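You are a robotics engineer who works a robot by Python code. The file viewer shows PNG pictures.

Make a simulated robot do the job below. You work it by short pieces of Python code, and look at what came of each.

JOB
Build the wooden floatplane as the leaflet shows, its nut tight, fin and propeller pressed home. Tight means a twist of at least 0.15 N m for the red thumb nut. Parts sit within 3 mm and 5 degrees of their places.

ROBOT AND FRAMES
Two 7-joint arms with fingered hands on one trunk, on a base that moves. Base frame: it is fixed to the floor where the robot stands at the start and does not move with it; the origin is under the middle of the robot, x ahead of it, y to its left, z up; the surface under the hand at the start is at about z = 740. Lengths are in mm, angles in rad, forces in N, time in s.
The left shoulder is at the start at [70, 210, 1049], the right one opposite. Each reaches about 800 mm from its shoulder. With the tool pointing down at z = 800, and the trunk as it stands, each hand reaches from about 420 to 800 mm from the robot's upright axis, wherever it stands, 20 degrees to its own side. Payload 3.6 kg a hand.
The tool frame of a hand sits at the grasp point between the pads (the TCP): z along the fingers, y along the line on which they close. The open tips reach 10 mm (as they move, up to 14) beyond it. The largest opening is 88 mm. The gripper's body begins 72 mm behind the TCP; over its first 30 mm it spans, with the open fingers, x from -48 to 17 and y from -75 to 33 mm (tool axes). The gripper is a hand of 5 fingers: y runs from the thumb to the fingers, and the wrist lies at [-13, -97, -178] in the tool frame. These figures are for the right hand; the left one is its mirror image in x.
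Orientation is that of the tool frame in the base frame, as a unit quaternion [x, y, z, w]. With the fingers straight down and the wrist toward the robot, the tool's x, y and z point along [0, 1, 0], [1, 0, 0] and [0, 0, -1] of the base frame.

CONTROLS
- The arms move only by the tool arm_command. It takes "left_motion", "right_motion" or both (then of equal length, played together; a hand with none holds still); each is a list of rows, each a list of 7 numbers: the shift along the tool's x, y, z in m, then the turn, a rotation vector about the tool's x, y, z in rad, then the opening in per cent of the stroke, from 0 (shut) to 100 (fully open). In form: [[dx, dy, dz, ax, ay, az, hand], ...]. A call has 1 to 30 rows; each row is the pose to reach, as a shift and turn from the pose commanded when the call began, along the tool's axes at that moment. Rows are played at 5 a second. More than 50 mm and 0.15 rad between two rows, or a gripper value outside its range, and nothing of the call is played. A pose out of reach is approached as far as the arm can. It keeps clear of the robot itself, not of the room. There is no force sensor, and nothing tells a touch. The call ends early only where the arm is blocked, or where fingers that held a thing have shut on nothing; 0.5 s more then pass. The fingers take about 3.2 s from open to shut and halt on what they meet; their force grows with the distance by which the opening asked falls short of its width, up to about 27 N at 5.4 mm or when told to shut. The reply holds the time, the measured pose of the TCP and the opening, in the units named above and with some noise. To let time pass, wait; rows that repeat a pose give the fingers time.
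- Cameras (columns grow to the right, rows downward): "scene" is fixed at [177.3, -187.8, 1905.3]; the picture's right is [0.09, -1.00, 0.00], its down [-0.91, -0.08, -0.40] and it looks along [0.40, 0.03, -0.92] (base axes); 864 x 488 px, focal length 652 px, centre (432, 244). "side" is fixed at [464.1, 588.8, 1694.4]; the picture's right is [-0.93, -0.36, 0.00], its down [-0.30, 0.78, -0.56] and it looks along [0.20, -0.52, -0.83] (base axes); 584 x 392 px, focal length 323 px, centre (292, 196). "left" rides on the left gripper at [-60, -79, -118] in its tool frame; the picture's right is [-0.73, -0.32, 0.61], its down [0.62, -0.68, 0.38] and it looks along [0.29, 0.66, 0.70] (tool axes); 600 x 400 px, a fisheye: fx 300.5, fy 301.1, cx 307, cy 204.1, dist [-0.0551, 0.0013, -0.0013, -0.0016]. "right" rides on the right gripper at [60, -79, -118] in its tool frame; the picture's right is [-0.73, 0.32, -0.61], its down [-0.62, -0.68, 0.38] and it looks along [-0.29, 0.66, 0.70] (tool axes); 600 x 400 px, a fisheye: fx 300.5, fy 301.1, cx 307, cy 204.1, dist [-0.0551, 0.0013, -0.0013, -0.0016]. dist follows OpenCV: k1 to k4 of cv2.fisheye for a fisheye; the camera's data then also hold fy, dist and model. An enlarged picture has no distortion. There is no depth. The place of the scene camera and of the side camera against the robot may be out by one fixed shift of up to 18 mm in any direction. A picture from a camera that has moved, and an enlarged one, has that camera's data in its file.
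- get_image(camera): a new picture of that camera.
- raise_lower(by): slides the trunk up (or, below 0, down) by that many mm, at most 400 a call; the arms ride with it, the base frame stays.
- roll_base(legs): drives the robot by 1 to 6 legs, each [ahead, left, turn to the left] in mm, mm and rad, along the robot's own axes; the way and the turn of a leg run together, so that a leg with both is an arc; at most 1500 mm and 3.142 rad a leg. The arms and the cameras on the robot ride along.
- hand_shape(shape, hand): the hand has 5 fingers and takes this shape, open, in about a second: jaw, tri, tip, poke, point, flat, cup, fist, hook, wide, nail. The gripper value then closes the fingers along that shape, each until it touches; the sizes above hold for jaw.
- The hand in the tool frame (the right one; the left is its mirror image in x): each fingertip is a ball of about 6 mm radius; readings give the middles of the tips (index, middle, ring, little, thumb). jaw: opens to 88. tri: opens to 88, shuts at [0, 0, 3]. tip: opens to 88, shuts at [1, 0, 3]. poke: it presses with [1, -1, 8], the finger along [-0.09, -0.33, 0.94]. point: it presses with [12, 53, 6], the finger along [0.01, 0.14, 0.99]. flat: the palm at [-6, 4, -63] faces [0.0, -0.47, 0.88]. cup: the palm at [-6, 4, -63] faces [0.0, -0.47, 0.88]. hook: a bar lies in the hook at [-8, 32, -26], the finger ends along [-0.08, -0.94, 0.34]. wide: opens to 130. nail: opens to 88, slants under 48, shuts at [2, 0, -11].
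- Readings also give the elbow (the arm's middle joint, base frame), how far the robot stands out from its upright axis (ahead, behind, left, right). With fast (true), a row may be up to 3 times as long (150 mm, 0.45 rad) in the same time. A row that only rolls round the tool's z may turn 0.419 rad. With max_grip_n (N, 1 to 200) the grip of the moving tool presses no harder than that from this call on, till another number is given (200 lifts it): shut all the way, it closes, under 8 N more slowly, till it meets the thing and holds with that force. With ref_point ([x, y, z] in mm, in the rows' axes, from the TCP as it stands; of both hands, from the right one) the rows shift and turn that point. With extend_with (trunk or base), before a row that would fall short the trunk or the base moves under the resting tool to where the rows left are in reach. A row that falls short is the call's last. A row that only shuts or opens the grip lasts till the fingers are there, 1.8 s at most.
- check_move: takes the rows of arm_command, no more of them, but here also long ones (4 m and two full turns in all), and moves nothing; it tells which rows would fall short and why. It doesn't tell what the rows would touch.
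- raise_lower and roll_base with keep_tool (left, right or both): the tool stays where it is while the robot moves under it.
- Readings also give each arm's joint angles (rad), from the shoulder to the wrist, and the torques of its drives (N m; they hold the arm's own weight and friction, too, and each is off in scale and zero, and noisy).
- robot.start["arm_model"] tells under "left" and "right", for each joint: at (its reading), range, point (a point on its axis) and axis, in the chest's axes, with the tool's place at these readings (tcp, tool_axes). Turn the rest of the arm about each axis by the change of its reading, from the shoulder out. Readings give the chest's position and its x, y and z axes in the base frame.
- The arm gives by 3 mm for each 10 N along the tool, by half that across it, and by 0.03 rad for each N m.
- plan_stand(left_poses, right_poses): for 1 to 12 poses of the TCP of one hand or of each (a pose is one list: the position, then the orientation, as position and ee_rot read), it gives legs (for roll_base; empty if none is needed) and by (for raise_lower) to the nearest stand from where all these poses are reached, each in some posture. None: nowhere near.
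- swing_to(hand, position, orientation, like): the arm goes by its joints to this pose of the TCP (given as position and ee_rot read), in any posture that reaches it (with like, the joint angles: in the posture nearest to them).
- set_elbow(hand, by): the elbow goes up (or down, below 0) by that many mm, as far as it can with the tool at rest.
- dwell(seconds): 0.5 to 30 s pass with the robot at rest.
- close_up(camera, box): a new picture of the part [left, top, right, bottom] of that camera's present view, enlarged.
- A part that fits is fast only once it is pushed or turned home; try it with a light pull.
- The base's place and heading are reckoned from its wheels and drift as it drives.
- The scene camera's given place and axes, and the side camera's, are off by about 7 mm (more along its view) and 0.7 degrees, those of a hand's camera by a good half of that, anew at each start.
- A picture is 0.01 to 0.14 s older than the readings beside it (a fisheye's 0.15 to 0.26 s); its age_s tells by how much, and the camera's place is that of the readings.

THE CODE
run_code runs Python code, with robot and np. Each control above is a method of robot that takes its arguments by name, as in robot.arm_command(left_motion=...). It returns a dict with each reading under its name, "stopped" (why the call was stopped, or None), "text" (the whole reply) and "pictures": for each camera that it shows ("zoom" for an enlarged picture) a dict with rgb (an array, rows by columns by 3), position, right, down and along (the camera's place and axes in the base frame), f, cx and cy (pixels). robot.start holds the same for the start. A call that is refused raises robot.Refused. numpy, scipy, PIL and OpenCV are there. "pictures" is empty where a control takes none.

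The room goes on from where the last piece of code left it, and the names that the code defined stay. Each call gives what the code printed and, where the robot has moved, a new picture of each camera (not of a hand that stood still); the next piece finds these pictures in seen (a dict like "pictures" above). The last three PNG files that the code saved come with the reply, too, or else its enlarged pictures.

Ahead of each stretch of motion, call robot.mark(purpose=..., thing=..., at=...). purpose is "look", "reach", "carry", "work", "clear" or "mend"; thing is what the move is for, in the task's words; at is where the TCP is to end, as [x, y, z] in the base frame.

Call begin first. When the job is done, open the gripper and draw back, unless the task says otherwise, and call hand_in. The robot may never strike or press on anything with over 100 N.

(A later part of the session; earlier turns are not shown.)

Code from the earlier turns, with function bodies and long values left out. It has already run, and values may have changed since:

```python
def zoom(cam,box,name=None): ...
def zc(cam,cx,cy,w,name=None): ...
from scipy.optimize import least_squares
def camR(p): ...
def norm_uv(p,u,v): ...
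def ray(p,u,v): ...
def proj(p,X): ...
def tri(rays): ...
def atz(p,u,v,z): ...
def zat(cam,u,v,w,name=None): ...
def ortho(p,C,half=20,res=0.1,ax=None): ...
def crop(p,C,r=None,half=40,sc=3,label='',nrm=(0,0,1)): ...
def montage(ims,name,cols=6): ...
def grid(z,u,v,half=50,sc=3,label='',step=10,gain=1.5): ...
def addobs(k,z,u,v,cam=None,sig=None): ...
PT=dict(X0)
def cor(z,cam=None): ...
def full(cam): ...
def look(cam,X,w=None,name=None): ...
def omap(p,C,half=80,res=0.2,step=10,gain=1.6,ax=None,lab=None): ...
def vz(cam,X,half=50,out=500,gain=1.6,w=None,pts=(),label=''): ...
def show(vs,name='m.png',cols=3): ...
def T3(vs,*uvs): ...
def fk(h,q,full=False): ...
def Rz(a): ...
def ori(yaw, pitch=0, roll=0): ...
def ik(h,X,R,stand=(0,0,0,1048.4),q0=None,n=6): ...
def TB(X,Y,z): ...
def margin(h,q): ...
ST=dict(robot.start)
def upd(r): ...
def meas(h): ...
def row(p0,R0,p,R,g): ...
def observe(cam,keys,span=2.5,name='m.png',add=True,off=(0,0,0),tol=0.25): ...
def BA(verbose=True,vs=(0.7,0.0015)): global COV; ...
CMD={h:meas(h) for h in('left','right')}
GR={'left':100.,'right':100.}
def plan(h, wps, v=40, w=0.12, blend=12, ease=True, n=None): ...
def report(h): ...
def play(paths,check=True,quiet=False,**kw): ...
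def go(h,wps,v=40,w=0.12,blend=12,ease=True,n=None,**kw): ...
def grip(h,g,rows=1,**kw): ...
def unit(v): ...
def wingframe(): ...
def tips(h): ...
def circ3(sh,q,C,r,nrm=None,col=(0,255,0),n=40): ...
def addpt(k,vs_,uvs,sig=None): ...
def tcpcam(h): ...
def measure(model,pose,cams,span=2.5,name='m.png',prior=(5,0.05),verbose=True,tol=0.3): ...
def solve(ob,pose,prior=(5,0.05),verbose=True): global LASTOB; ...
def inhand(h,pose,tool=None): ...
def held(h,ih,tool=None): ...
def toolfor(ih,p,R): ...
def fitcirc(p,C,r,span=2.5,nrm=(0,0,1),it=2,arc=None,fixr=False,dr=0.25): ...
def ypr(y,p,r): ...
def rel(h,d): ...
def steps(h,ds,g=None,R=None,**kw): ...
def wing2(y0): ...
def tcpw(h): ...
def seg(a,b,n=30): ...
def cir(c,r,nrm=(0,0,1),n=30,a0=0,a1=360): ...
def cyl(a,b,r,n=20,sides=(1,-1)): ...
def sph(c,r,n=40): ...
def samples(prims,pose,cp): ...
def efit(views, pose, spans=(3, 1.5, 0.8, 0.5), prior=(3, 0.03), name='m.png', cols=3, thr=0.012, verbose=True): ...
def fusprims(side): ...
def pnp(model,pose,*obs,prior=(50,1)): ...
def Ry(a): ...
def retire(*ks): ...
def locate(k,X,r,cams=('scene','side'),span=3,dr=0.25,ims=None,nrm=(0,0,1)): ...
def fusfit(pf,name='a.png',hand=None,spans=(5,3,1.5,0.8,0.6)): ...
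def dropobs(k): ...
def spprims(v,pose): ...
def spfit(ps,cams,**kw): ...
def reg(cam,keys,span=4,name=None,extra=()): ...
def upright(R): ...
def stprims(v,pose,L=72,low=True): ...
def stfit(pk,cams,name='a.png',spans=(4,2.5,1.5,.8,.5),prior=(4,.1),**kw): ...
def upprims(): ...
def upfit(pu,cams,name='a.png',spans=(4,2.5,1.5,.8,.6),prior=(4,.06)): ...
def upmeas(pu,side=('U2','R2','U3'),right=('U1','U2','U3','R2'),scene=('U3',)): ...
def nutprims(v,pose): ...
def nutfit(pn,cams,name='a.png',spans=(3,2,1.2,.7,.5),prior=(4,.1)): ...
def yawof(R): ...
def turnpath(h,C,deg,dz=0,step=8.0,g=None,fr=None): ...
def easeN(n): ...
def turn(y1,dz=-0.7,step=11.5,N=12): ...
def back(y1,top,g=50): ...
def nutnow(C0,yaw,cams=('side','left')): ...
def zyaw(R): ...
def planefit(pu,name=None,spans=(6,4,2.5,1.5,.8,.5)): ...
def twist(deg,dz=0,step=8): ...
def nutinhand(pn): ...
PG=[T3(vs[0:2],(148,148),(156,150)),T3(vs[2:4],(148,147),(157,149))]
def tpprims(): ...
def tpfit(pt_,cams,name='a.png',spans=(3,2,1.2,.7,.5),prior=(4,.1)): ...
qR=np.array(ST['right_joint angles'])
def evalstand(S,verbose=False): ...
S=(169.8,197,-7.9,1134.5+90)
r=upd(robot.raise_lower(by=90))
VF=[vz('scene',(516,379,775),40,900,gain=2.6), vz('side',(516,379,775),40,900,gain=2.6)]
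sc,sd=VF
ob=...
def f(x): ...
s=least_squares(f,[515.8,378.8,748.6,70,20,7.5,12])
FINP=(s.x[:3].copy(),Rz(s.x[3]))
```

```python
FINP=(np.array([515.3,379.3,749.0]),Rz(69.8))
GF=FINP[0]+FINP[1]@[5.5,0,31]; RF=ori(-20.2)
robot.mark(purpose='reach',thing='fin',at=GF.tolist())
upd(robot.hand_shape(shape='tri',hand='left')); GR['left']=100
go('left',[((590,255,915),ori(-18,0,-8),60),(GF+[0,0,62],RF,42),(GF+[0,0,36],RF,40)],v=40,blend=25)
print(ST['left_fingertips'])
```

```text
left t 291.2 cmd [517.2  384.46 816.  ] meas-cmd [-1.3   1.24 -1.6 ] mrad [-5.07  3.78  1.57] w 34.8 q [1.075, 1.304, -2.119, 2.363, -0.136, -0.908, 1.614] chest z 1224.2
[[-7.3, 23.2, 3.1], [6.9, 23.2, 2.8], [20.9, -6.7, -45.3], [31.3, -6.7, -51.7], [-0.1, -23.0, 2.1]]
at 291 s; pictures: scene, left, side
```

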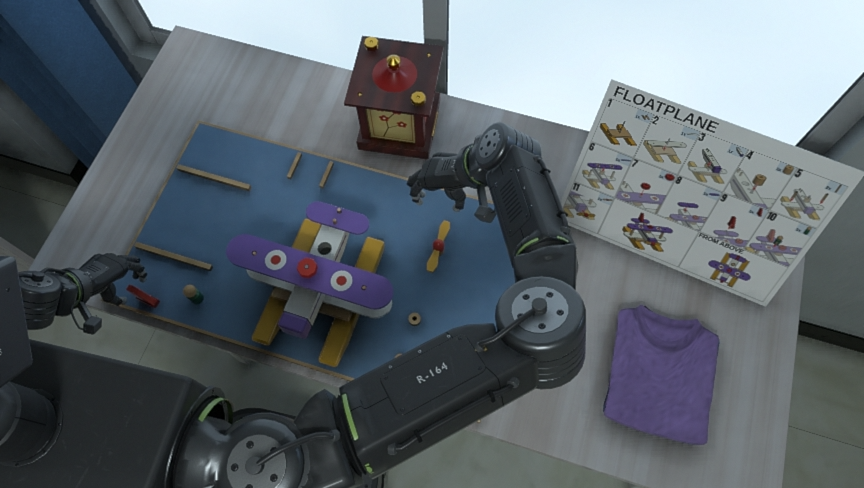

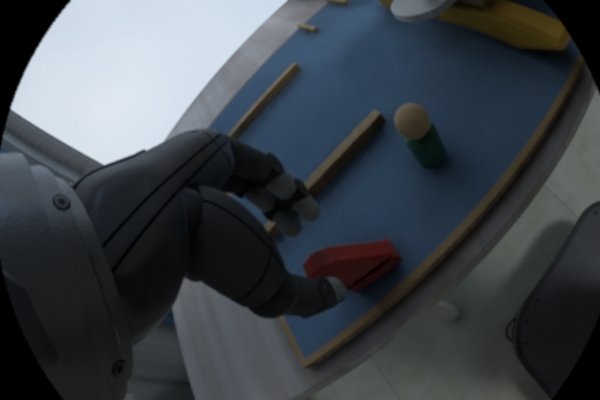

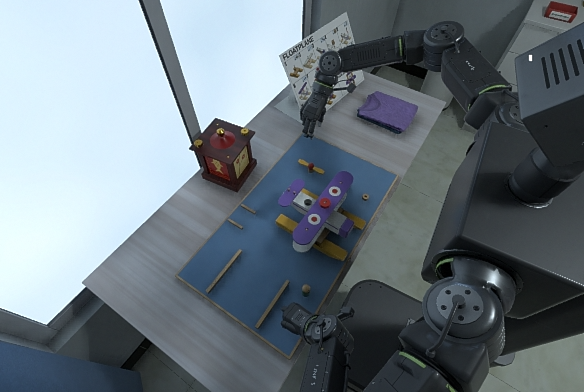

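```python
ims=[]
X,_=locate('Fc3',PT['Fc3'],12.7,ims=ims); print(X-PT['Fc3'])
reg('right',['Fc3','SK1','SK2'])
PG2=[locate('pg',np.array(p),2.2,cams=('scene','side','right'),span=1.5,dr=0.4,ims=ims)[0] for p in PG]
montage(ims,'b.png',8)
PGC=np.mean(PG,0)
V=[vz(c,PGC-[0,0,5],25,600,gain=2.2,pts=PG) for c in('scene','side','right')]
cor8=[FINP[0]+FINP[1]@[a*19.8,b*7.7,c*12] for a in(1,-1) for b in(1,-1) for c in(0,1)]
V+=[vz('left',FINP[0]+[0,0,22],40,600,gain=2.8,w=150,pts=cor8),vz('left',PT['H']-[0,0,15],40,600,gain=2.8,w=150,pts=[PT['H']]),vz('side',PT['H']-[0,0,15],40,600,gain=2.8,pts=[PT['H']])]
show(V,'a.png',3); tcpw('left')
```

```text
Fc3 [607.12  45.77 846.15] [0.04 0.04]
[-0.03 -0.4   0.03]
reg right [-0.52  0.05 -0.62  1.29 -0.5  -2.52] Fc3:0.06 SK1:0.07 SK2:0.06
pg [656.6   33.48 861.17] [0.16 0.08 0.12]
pg [678.22  28.11 862.41] [0.28 0.21 0.27]
left unregistered true-cmd [-2.06  1.66 -1.39] [-4.12  3.9   1.86]
at 291 s; pictures: b.png, a.png
```

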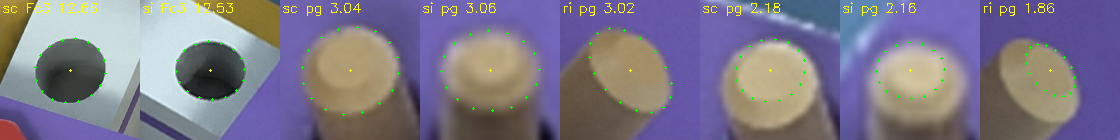

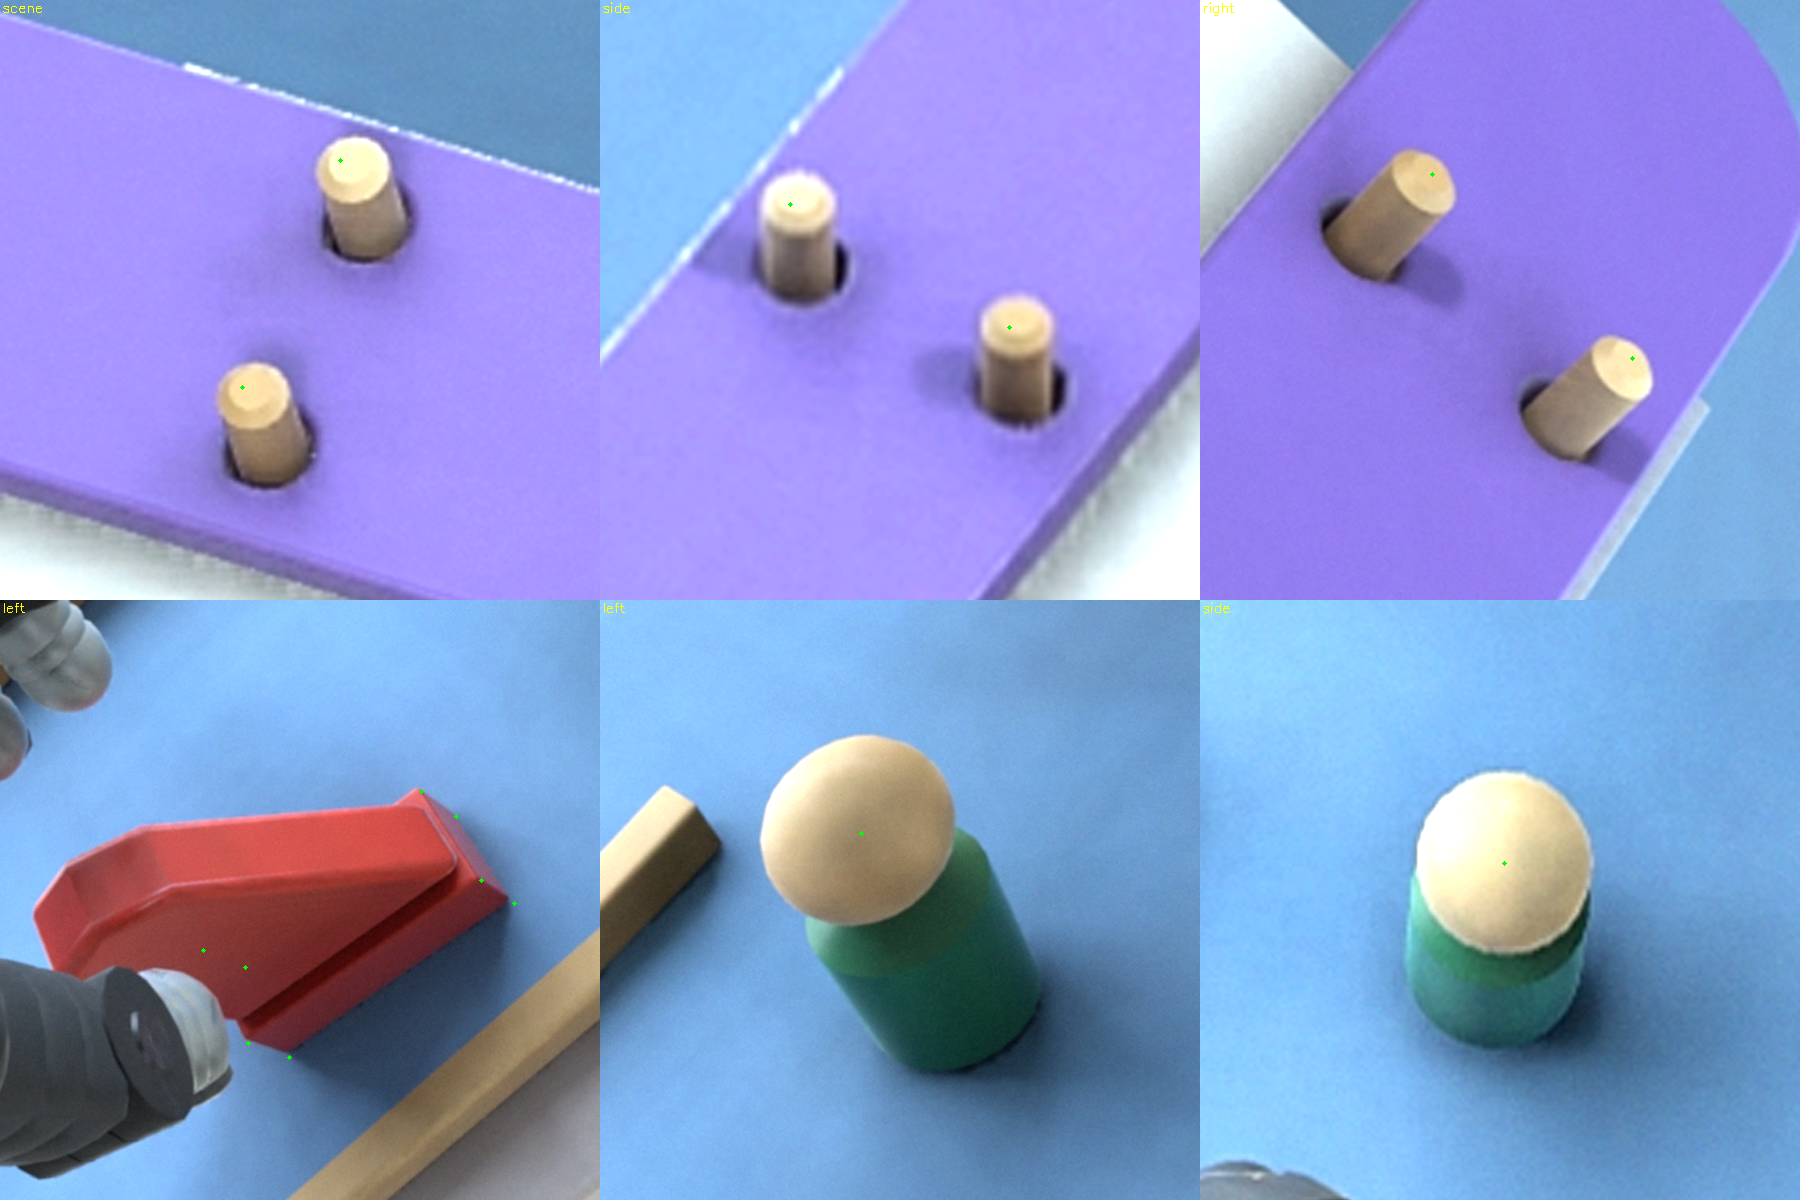

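```python
PT['Fc3']=np.array([607.12,45.77,846.12]); reg('right',['Fc3','SK1','SK2'])
def pegfit(pp,cams=('scene','side','right'),name='b.png'):
    pr=[cyl([s*11,0,2],[s*11,0,8.5],3,n=20) for s in(1,-1)]+[cir([s*11,0,9.2],3,n=30) for s in(1,-1)]
    V=[vz(c,pp[0]+[0,0,5],22,600,gain=2.2) for c in cams]
    return efit([(v,pr) for v in V],pp,spans=(1.2,.7,.4),prior=(3,0.01),name=name)
PP=pegfit((np.array([667.3,30.8,852.]),Rz(-13.95)))
go('left',[(GF+[2.2,-1.3,22],RF,36),(GF+[2.2,-1.3,1.4],RF,30)],v=14,blend=4)
tcpw('left')
V=[vz('left',FINP[0]+[0,0,22],40,600,gain=2.8,w=170,pts=cor8),vz('scene',FINP[0]+[0,0,22],40,600,gain=2.8,pts=cor8)]; show(V,'a.png')
```

```text
reg right [-0.69  0.07 -0.35  0.79 -0.79 -1.96] Fc3:0.04 SK1:0.05 SK2:0.05
efit [667.35  30.75 851.75] ypr [-13.89  -0.16   0.02] sd [0.05 0.07 0.07] [0.46 0.29 0.18] scene:138/0.06 side:140/0.08 right:140/0.04
left t 292.6 cmd [519.4  383.16 781.4 ] meas-cmd [-0.2   1.34  0.6 ] mrad [-5.07  3.78  1.57] w 24.7 q [0.993, 1.223, -2.103, 2.25, -0.216, -0.887, 1.698] chest z 1224.2
left unregistered true-cmd [-2.72  1.57 -1.23] [-6.04  2.71  2.22]
at 293 s; pictures: scene, left, side, b.png, a.png
```

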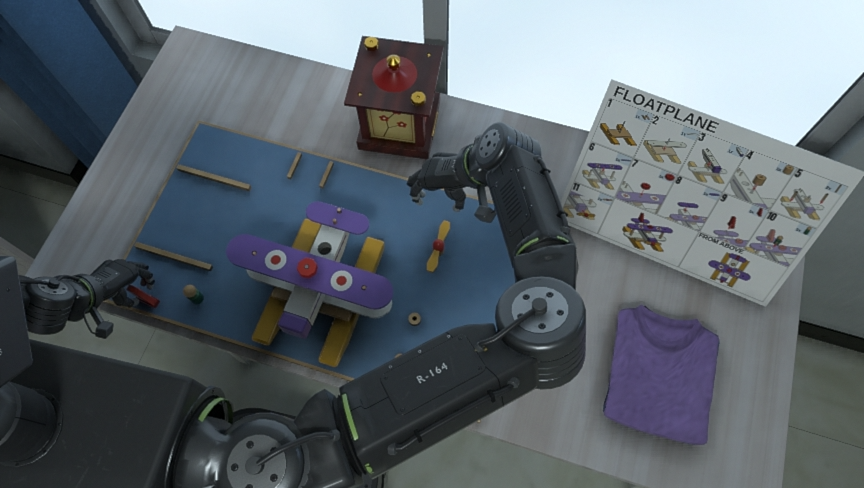

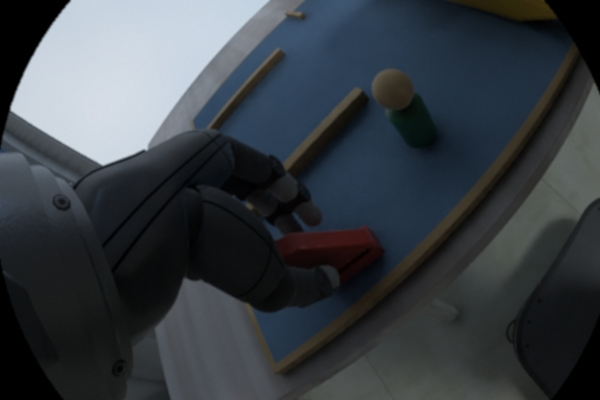

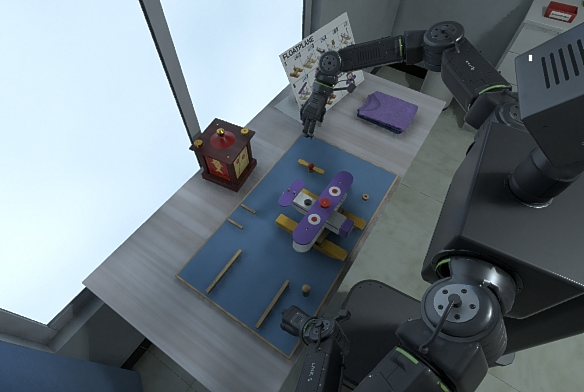

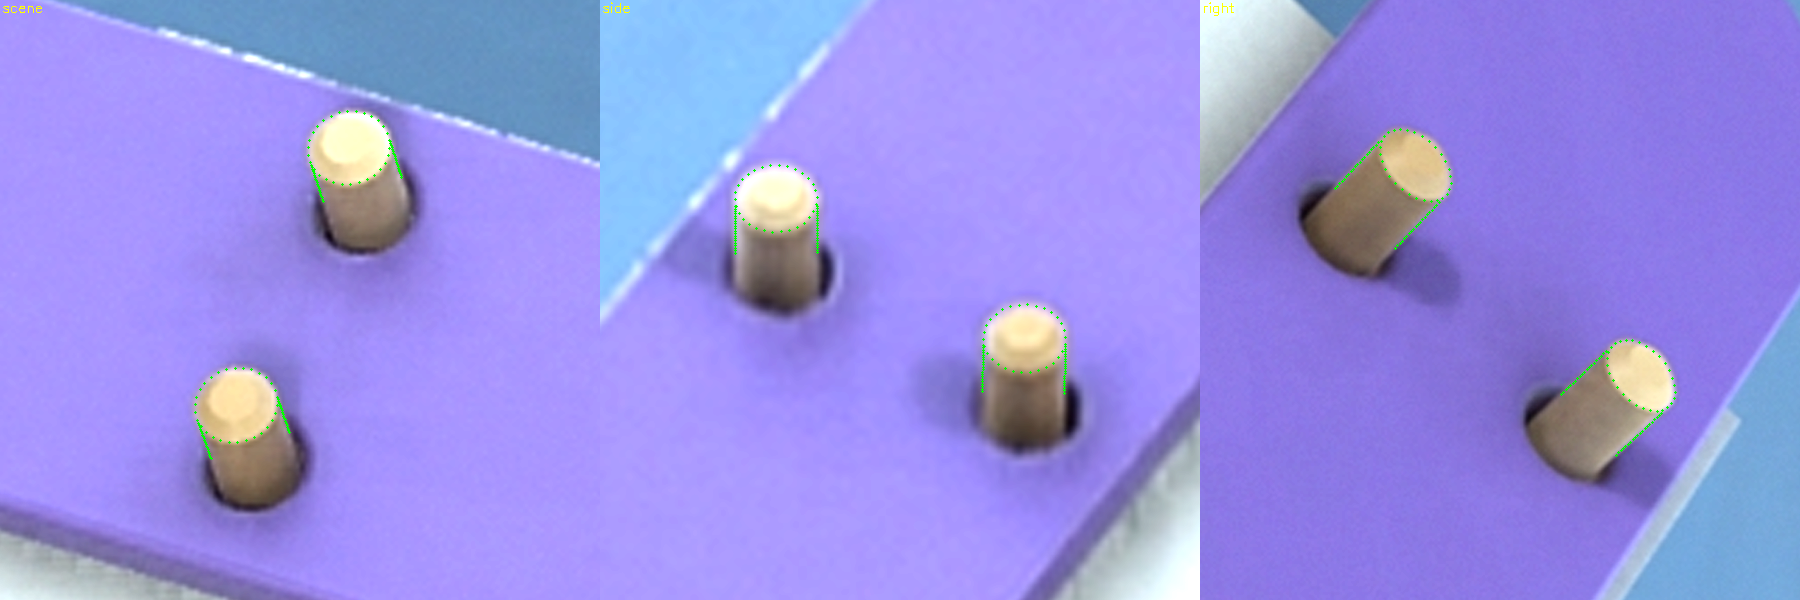

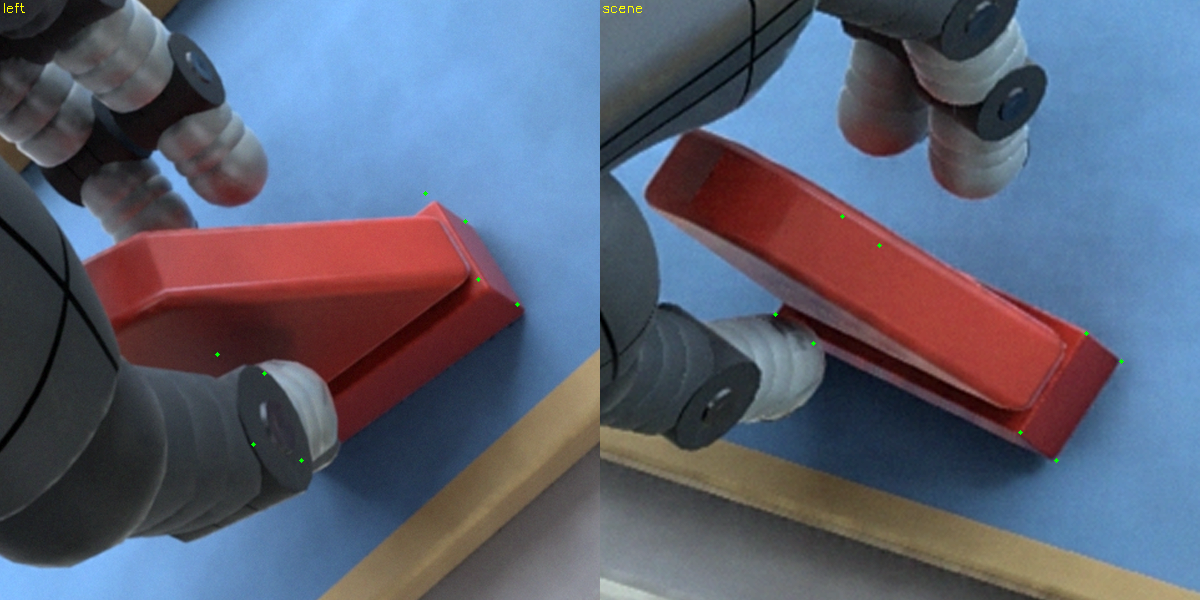

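```python
grip('left',0,max_grip_n=25); print(ST['left_fingertips'])
robot.mark(purpose='carry',thing='fin',at=[672.7,29.4,895])
V=[vz('left',FINP[0]+[0,0,22],40,600,gain=2.8,w=170,pts=cor8),vz('scene',FINP[0]+[0,0,22],40,600,gain=2.8,pts=cor8)]; show(V,'a.png')
```

```text
left t 294.2 cmd [519.4  383.16 781.4 ] meas-cmd [-0.3   1.34  0.7 ] mrad [-5.07  3.78  1.57] w 4.2 q [0.993, 1.223, -2.103, 2.25, -0.215, -0.887, 1.698] chest z 1224.2
[[-11.1, 5.5, 3.5], [7.9, 7.4, 3.3], [21.0, -6.7, -49.9], [29.8, -7.4, -54.5], [1.0, -11.2, 1.5]]
at 294 s; pictures: scene, left, side, a.png
```

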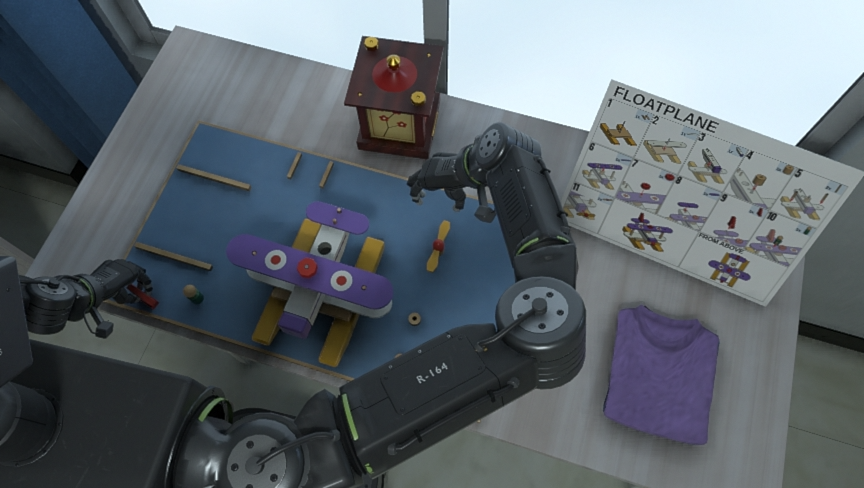

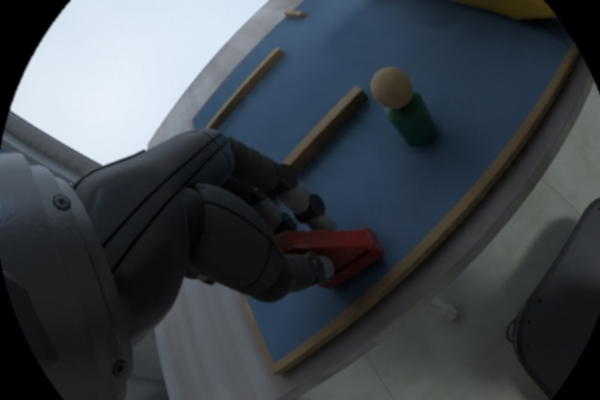

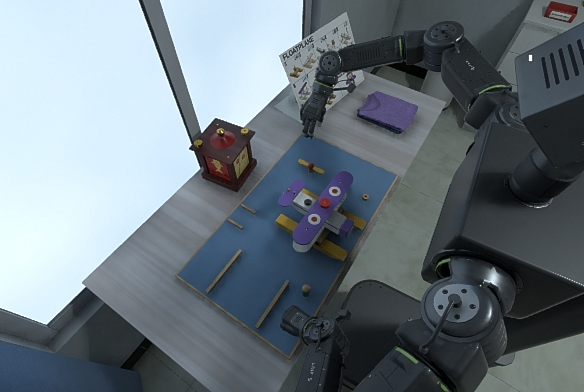

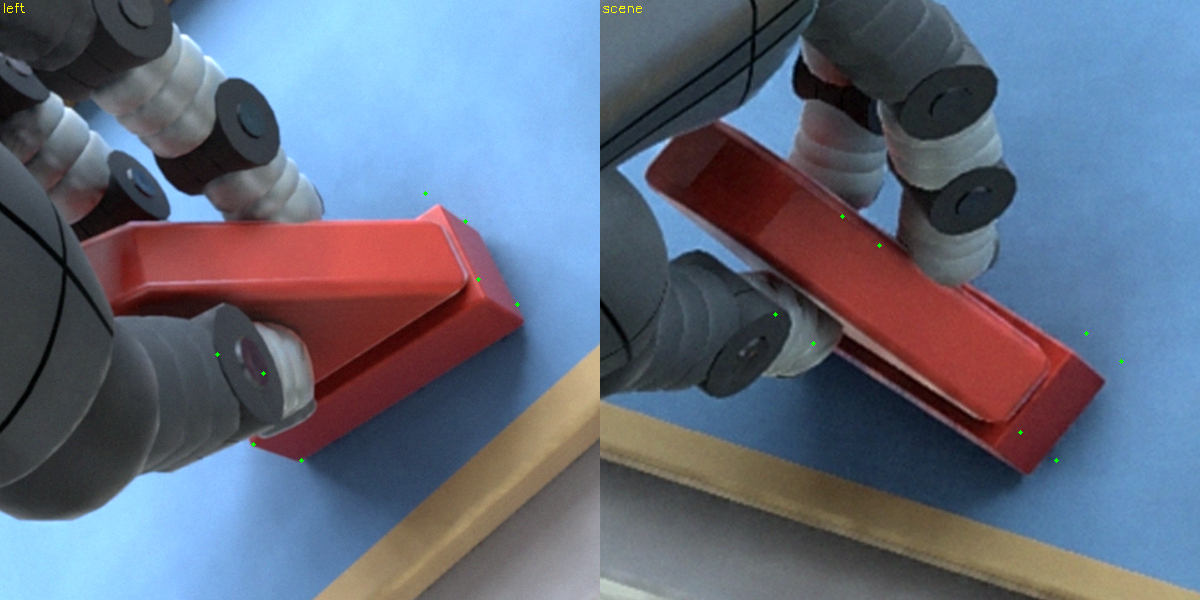

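```python
FL,FW,FH=19.75,7.6,12.2
FB=dict(w=4.0,r=2.0,a=(-19.3,12.8),b=(3.7,50.0),c=(23.5,50.0))
def finprims(pose,cp,blade=True,xr=(-1,1)):
    c=pose[1].T@(cp-pose[0]); sx=1 if c[0]>0 else -1; sy=1 if c[1]>0 else -1; P=lambda a,b,z:[a*FL,b*FW,z*FH]
    pr=[seg(P(xr[0],sy,0),P(xr[1],sy,0),40),seg(P(xr[0],sy,1),P(xr[1],sy,1),30),seg(P(sx,-1,0),P(sx,1,0),20),seg(P(sx,-1,1),P(sx,1,1),15),seg(P(sx,-sy,0),P(sx,-sy,1),15),seg(P(-sx,sy,0),P(-sx,sy,1),15)]
    if blade:
        a,b=np.array(FB['a']),np.array(FB['b']); t=unit(b-a); nn=np.array([t[1],-t[0]])*FB['r']; A=a+nn+t*10; B=b+nn-t*3
        A3=np.array([A[0],-sy*FB['w'],A[1]]);B3=np.array([B[0],-sy*FB['w'],B[1]]); s=np.cross(B3-A3,A3-c)
        n3=np.array([-t[1],0,t[0]])
        if (c-A3)@n3>0: pr.append(cyl(A3,B3,FB['r'],30,(1 if s@(n3+[0,-sy,0])>0 else -1,)))
        else:
            A3[1]*=-1;B3[1]*=-1; s=np.cross(B3-A3,A3-c); pr.append(cyl(A3,B3,FB['r'],30,(1 if s@(n3+[0,sy,0])>0 else -1,)))
        pr.append(seg([b[0],-3.5,b[1]],[b[0],3.5,b[1]],10))
        A3=np.array([6,-sy*FB['w'],48.]);B3=np.array([20,-sy*FB['w'],48.]); s=np.cross(B3-A3,A3-c); pr.append(cyl(A3,B3,2,15,(1 if s@[0,-sy,1]>0 else -1,)))
    return pr
p0=efit([(v,finprims(FINP,v['position'])) for v in VF],FINP,spans=(1,.6,.4),prior=(3,.05),name='b.png',cols=2)
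g=(FINP[0]+[-1.5,1,0.5],Rz(64)@Ry(3))
p1=efit([(v,finprims(g,v['position'])) for v in V],g,spans=(3,2,1.2,.7,.5),prior=(3,.1),name='a.png',cols=2)
```

```text
efit [514.95 379.66 749.05] ypr [69.64  0.18  0.6 ] sd [0.04 0.06 0.13] [0.16 0.13 0.14] scene:171/0.05 side:185/0.06
efit [513.32 379.44 749.21] ypr [64.73  2.01  2.18] sd [0.08 0.09 0.13] [0.24 0.19 0.2 ] left:183/0.07 scene:156/0.14
at 294 s; pictures: b.png, a.png
```

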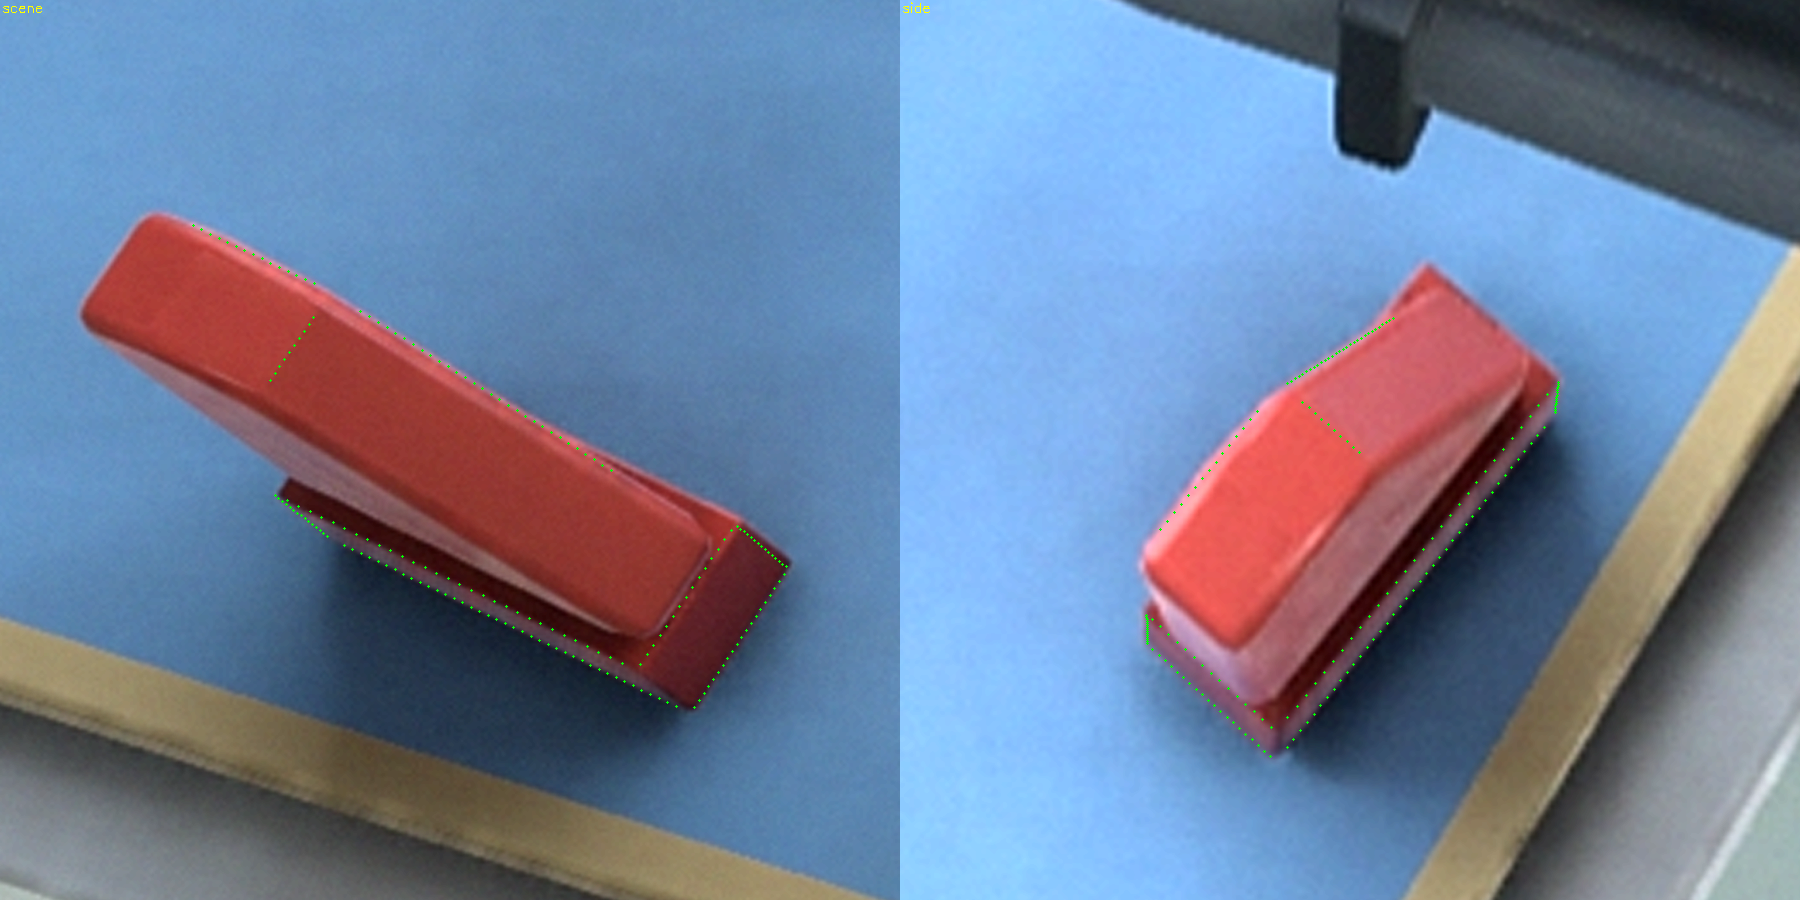

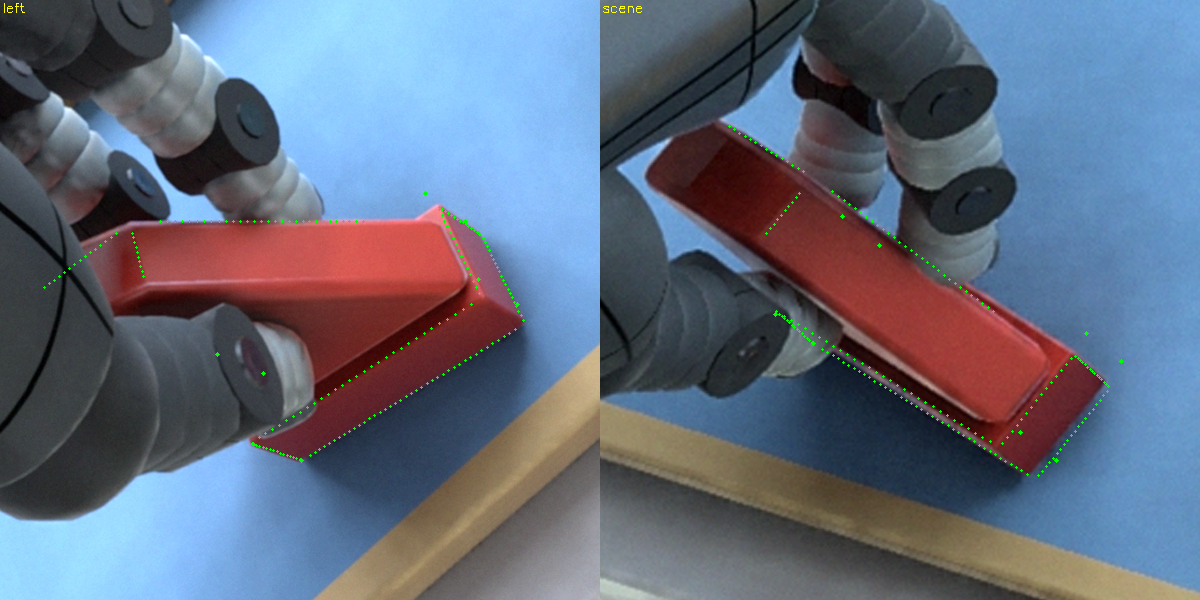

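```python
FW=7.9
p0=efit([(v,finprims(FINP,v['position'])) for v in VF],FINP,spans=(1,.6,.4),prior=(3,.05),name=None)
IHF=inhand('left',p1,(CMD['left'][0]+[-1.4,1.7,-1.0],CMD['left'][1])); print(IHF)
VP=[vz(c,(659,-152,772),62,900,gain=2.0,w={'right':150}.get(c)) for c in('scene','side','right')]
show(VP[:2],'a.png',2); show(VP[2:],'b.png',1)
```

```text
efit [515.2 379.5 749.1] ypr [69.74  0.27  0.47] sd [0.04 0.06 0.13] [0.16 0.13 0.13] scene:183/0.04 side:187/0.06
(array([-6.71, -2.52, 31.19]), array([[ 1.  ,  0.09,  0.03],
       [ 0.09, -1.  ,  0.04],
       [ 0.04, -0.04, -1.  ]]))
at 294 s; pictures: a.png, b.png
```

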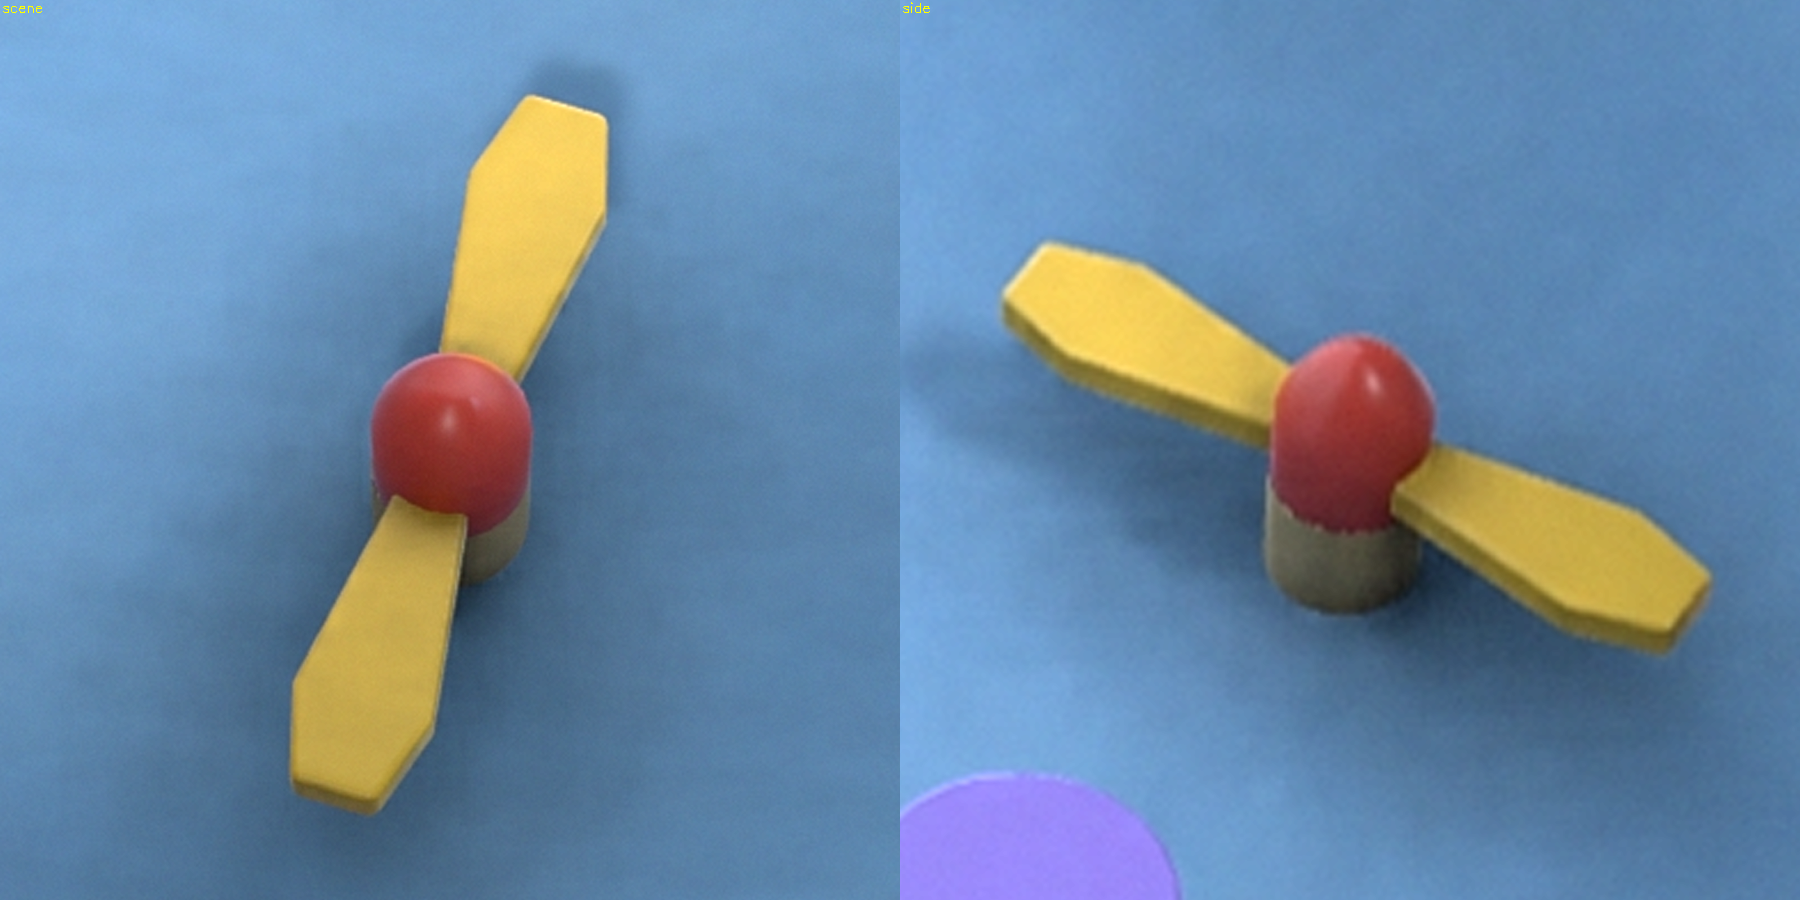

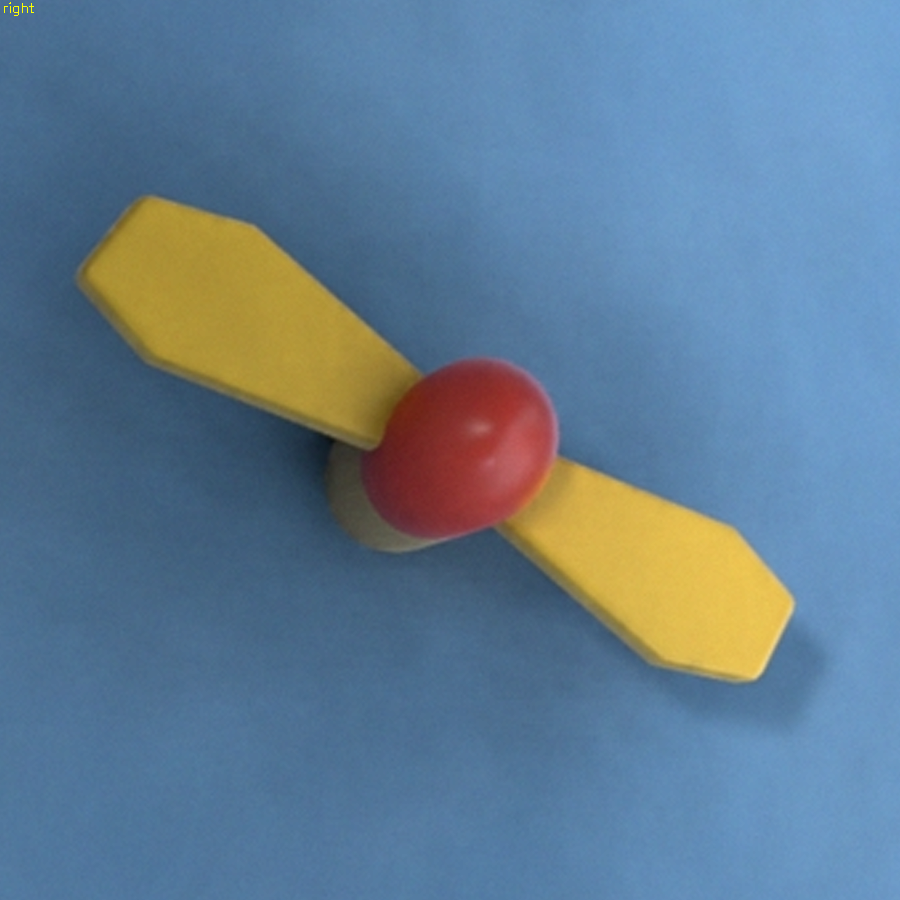

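```python
BC=[T3(VP,*u) for u in [((529,95),(102,293),(794,602)),((606,117),(148,242),(755,678)),((471,171),(167,352),(734,528)),((605,210),(243,264),(655,660)),((293,683),(668,607),(256,225)),((433,721),(741,511),(153,358)),((293,778),(769,631),(146,195)),((375,799),(811,577),(82,272))]]
BC=np.array(BC); c=BC.mean(0); d=BC[:4].mean(0)-BC[4:].mean(0); hd=np.degrees(np.arctan2(d[1],d[0])); print(c,hd); print((BC-c)@Rz(hd))
PROPC=c; PROPH=hd
```

```text
[ 712.44 -158.68  775.76] [0.37 0.02 0.38]
[ 709.7  -169.64  775.86] [0.25 0.17 0.38]
[ 700.21 -151.59  775.95] [0.5  0.15 0.37]
[ 695.52 -170.68  775.34] [0.05 0.4  0.35]
[ 622.14 -133.49  775.51] [0.64 0.29 0.89]
[ 617.86 -152.98  775.41] [0.34 0.24 0.56]
[ 608.2  -134.53  775.39] [0.51 0.34 0.83]
[ 605.78 -145.83  775.05] [0.27 0.42 0.53]
[ 658.98 -152.18  775.53] -12.962193887246668
[[ 53.56   5.66   0.23]
 [ 53.34  -5.64   0.33]
 [ 40.05   9.83   0.41]
 [ 39.75  -9.84  -0.2 ]
 [-40.09   9.95  -0.02]
 [-39.9  -10.    -0.12]
 [-53.44   5.8   -0.14]
 [-53.27  -5.75  -0.49]]
at 294 s; pictures: none, as the robot has not moved
```

```python
YAW=-13.9; AX=Rz(YAW)@np.array([1,0,0.]); LAT=Rz(YAW)@np.array([0,1,0.]); FT=np.array([667.35,30.75,851.9])
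pt,Rt=toolfor(IHF,FT+[0,0,18],Rz(YAW)); pt=pt+[1.5,0,0]; print(pt,yawof(Rt))
robot.mark(purpose='carry',thing='fin',at=pt.tolist())
pl=plan('left',[(rel('left',[3,-1,45]),RF,0),((585,310,885),ori(-42),0),((660,170,925),ori(-75),0),(pt+[0,3,22],Rt,0),(pt,Rt,0)],v=32,w=0.11,blend=14)
pr=plan('right',[((659.3,-152.2,835),ori(77.0),50)],v=12)
print(len(pl),len(pr))
play({'left':pl,'right':pr}); print(ST['left_fingertips'])
```

```text
[674.31  28.66 901.37] -98.82758526006599
17 13
left t 299.1 cmd [674.31  28.66 901.37] meas-cmd [-0.51  1.14  1.13] mrad [-0.37  4.45  3.15] w 0.6 q [1.405, 0.197, -1.812, 1.26, 1.948, -0.674, -0.768] chest z 1225.2
right t 299.1 cmd [ 659.3 -152.2  835. ] meas-cmd [ 0.1  0.9 -1.4] mrad [-1.31  6.19  0.5 ] w 44.9 q [1.323, 0.853, -1.897, 1.159, 2.395, -0.915, -1.614] chest z 1225.2
[[-6.4, -3.0, -0.7], [5.5, 11.0, 5.2], [20.9, -4.0, -54.7], [31.1, -4.4, -59.4], [17.7, -0.9, -3.3]]
at 299 s; pictures: scene, right, left, side
```

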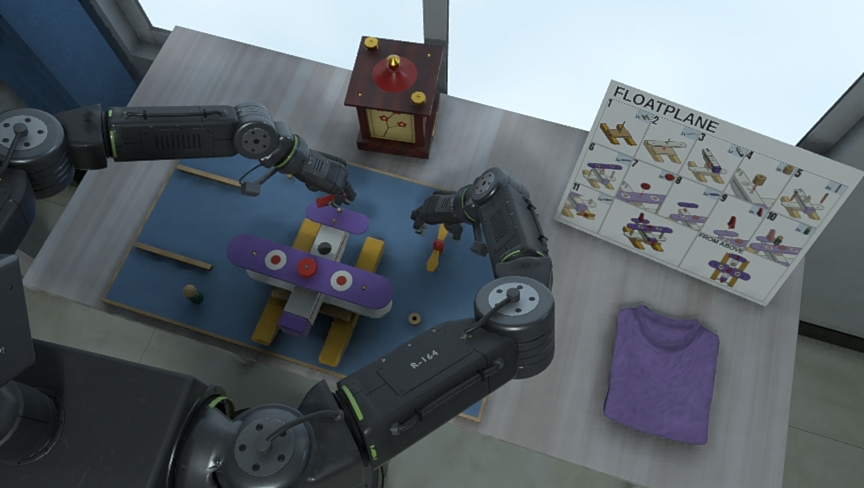

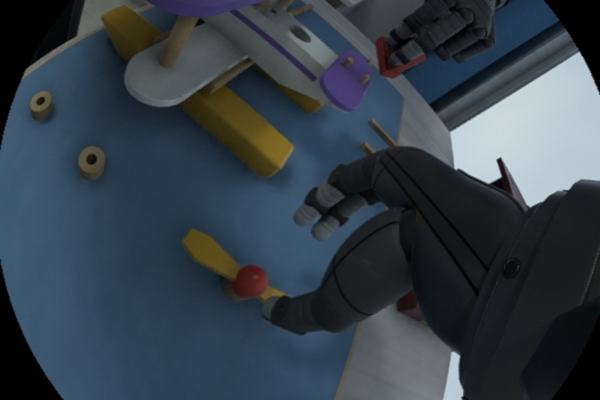

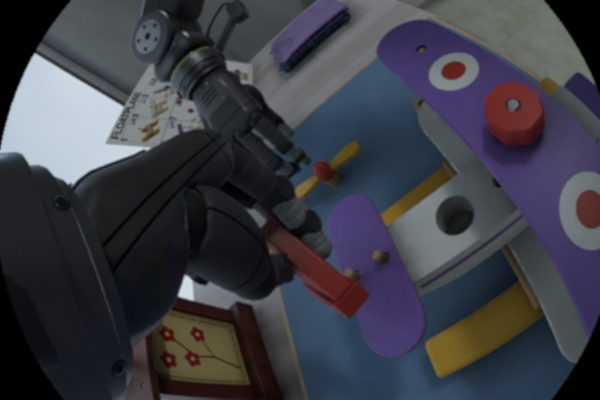

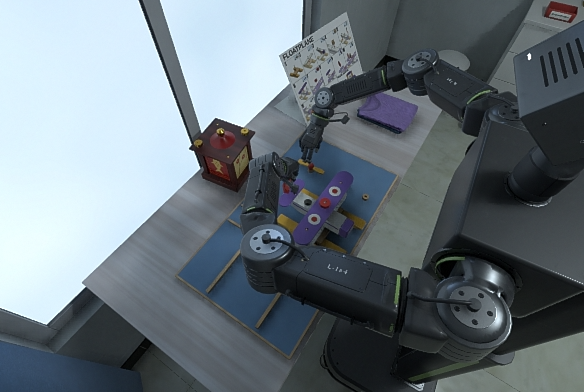

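```python
reg('right',['Fc3','SK1','SK2']); reg('left',['Fc3','R1b','R2b'])
Xc=np.array([675,40,885.])
V=[vz(c,Xc,45,700,gain=2.6,w={'left':180,'right':120}.get(c)) for c in('left','right','scene','side')]
show(V,'a.png',2)
```

```text
reg right [ 0.18 -0.51 -1.02  1.57 -0.23  0.54] Fc3:0.03 SK1:0.05 SK2:0.04
reg left [ 0.13 -1.12  0.55 -0.55 -0.28 -0.03] Fc3:0.07 R1b:0.06 R2b:0.10
at 299 s; pictures: a.png
```

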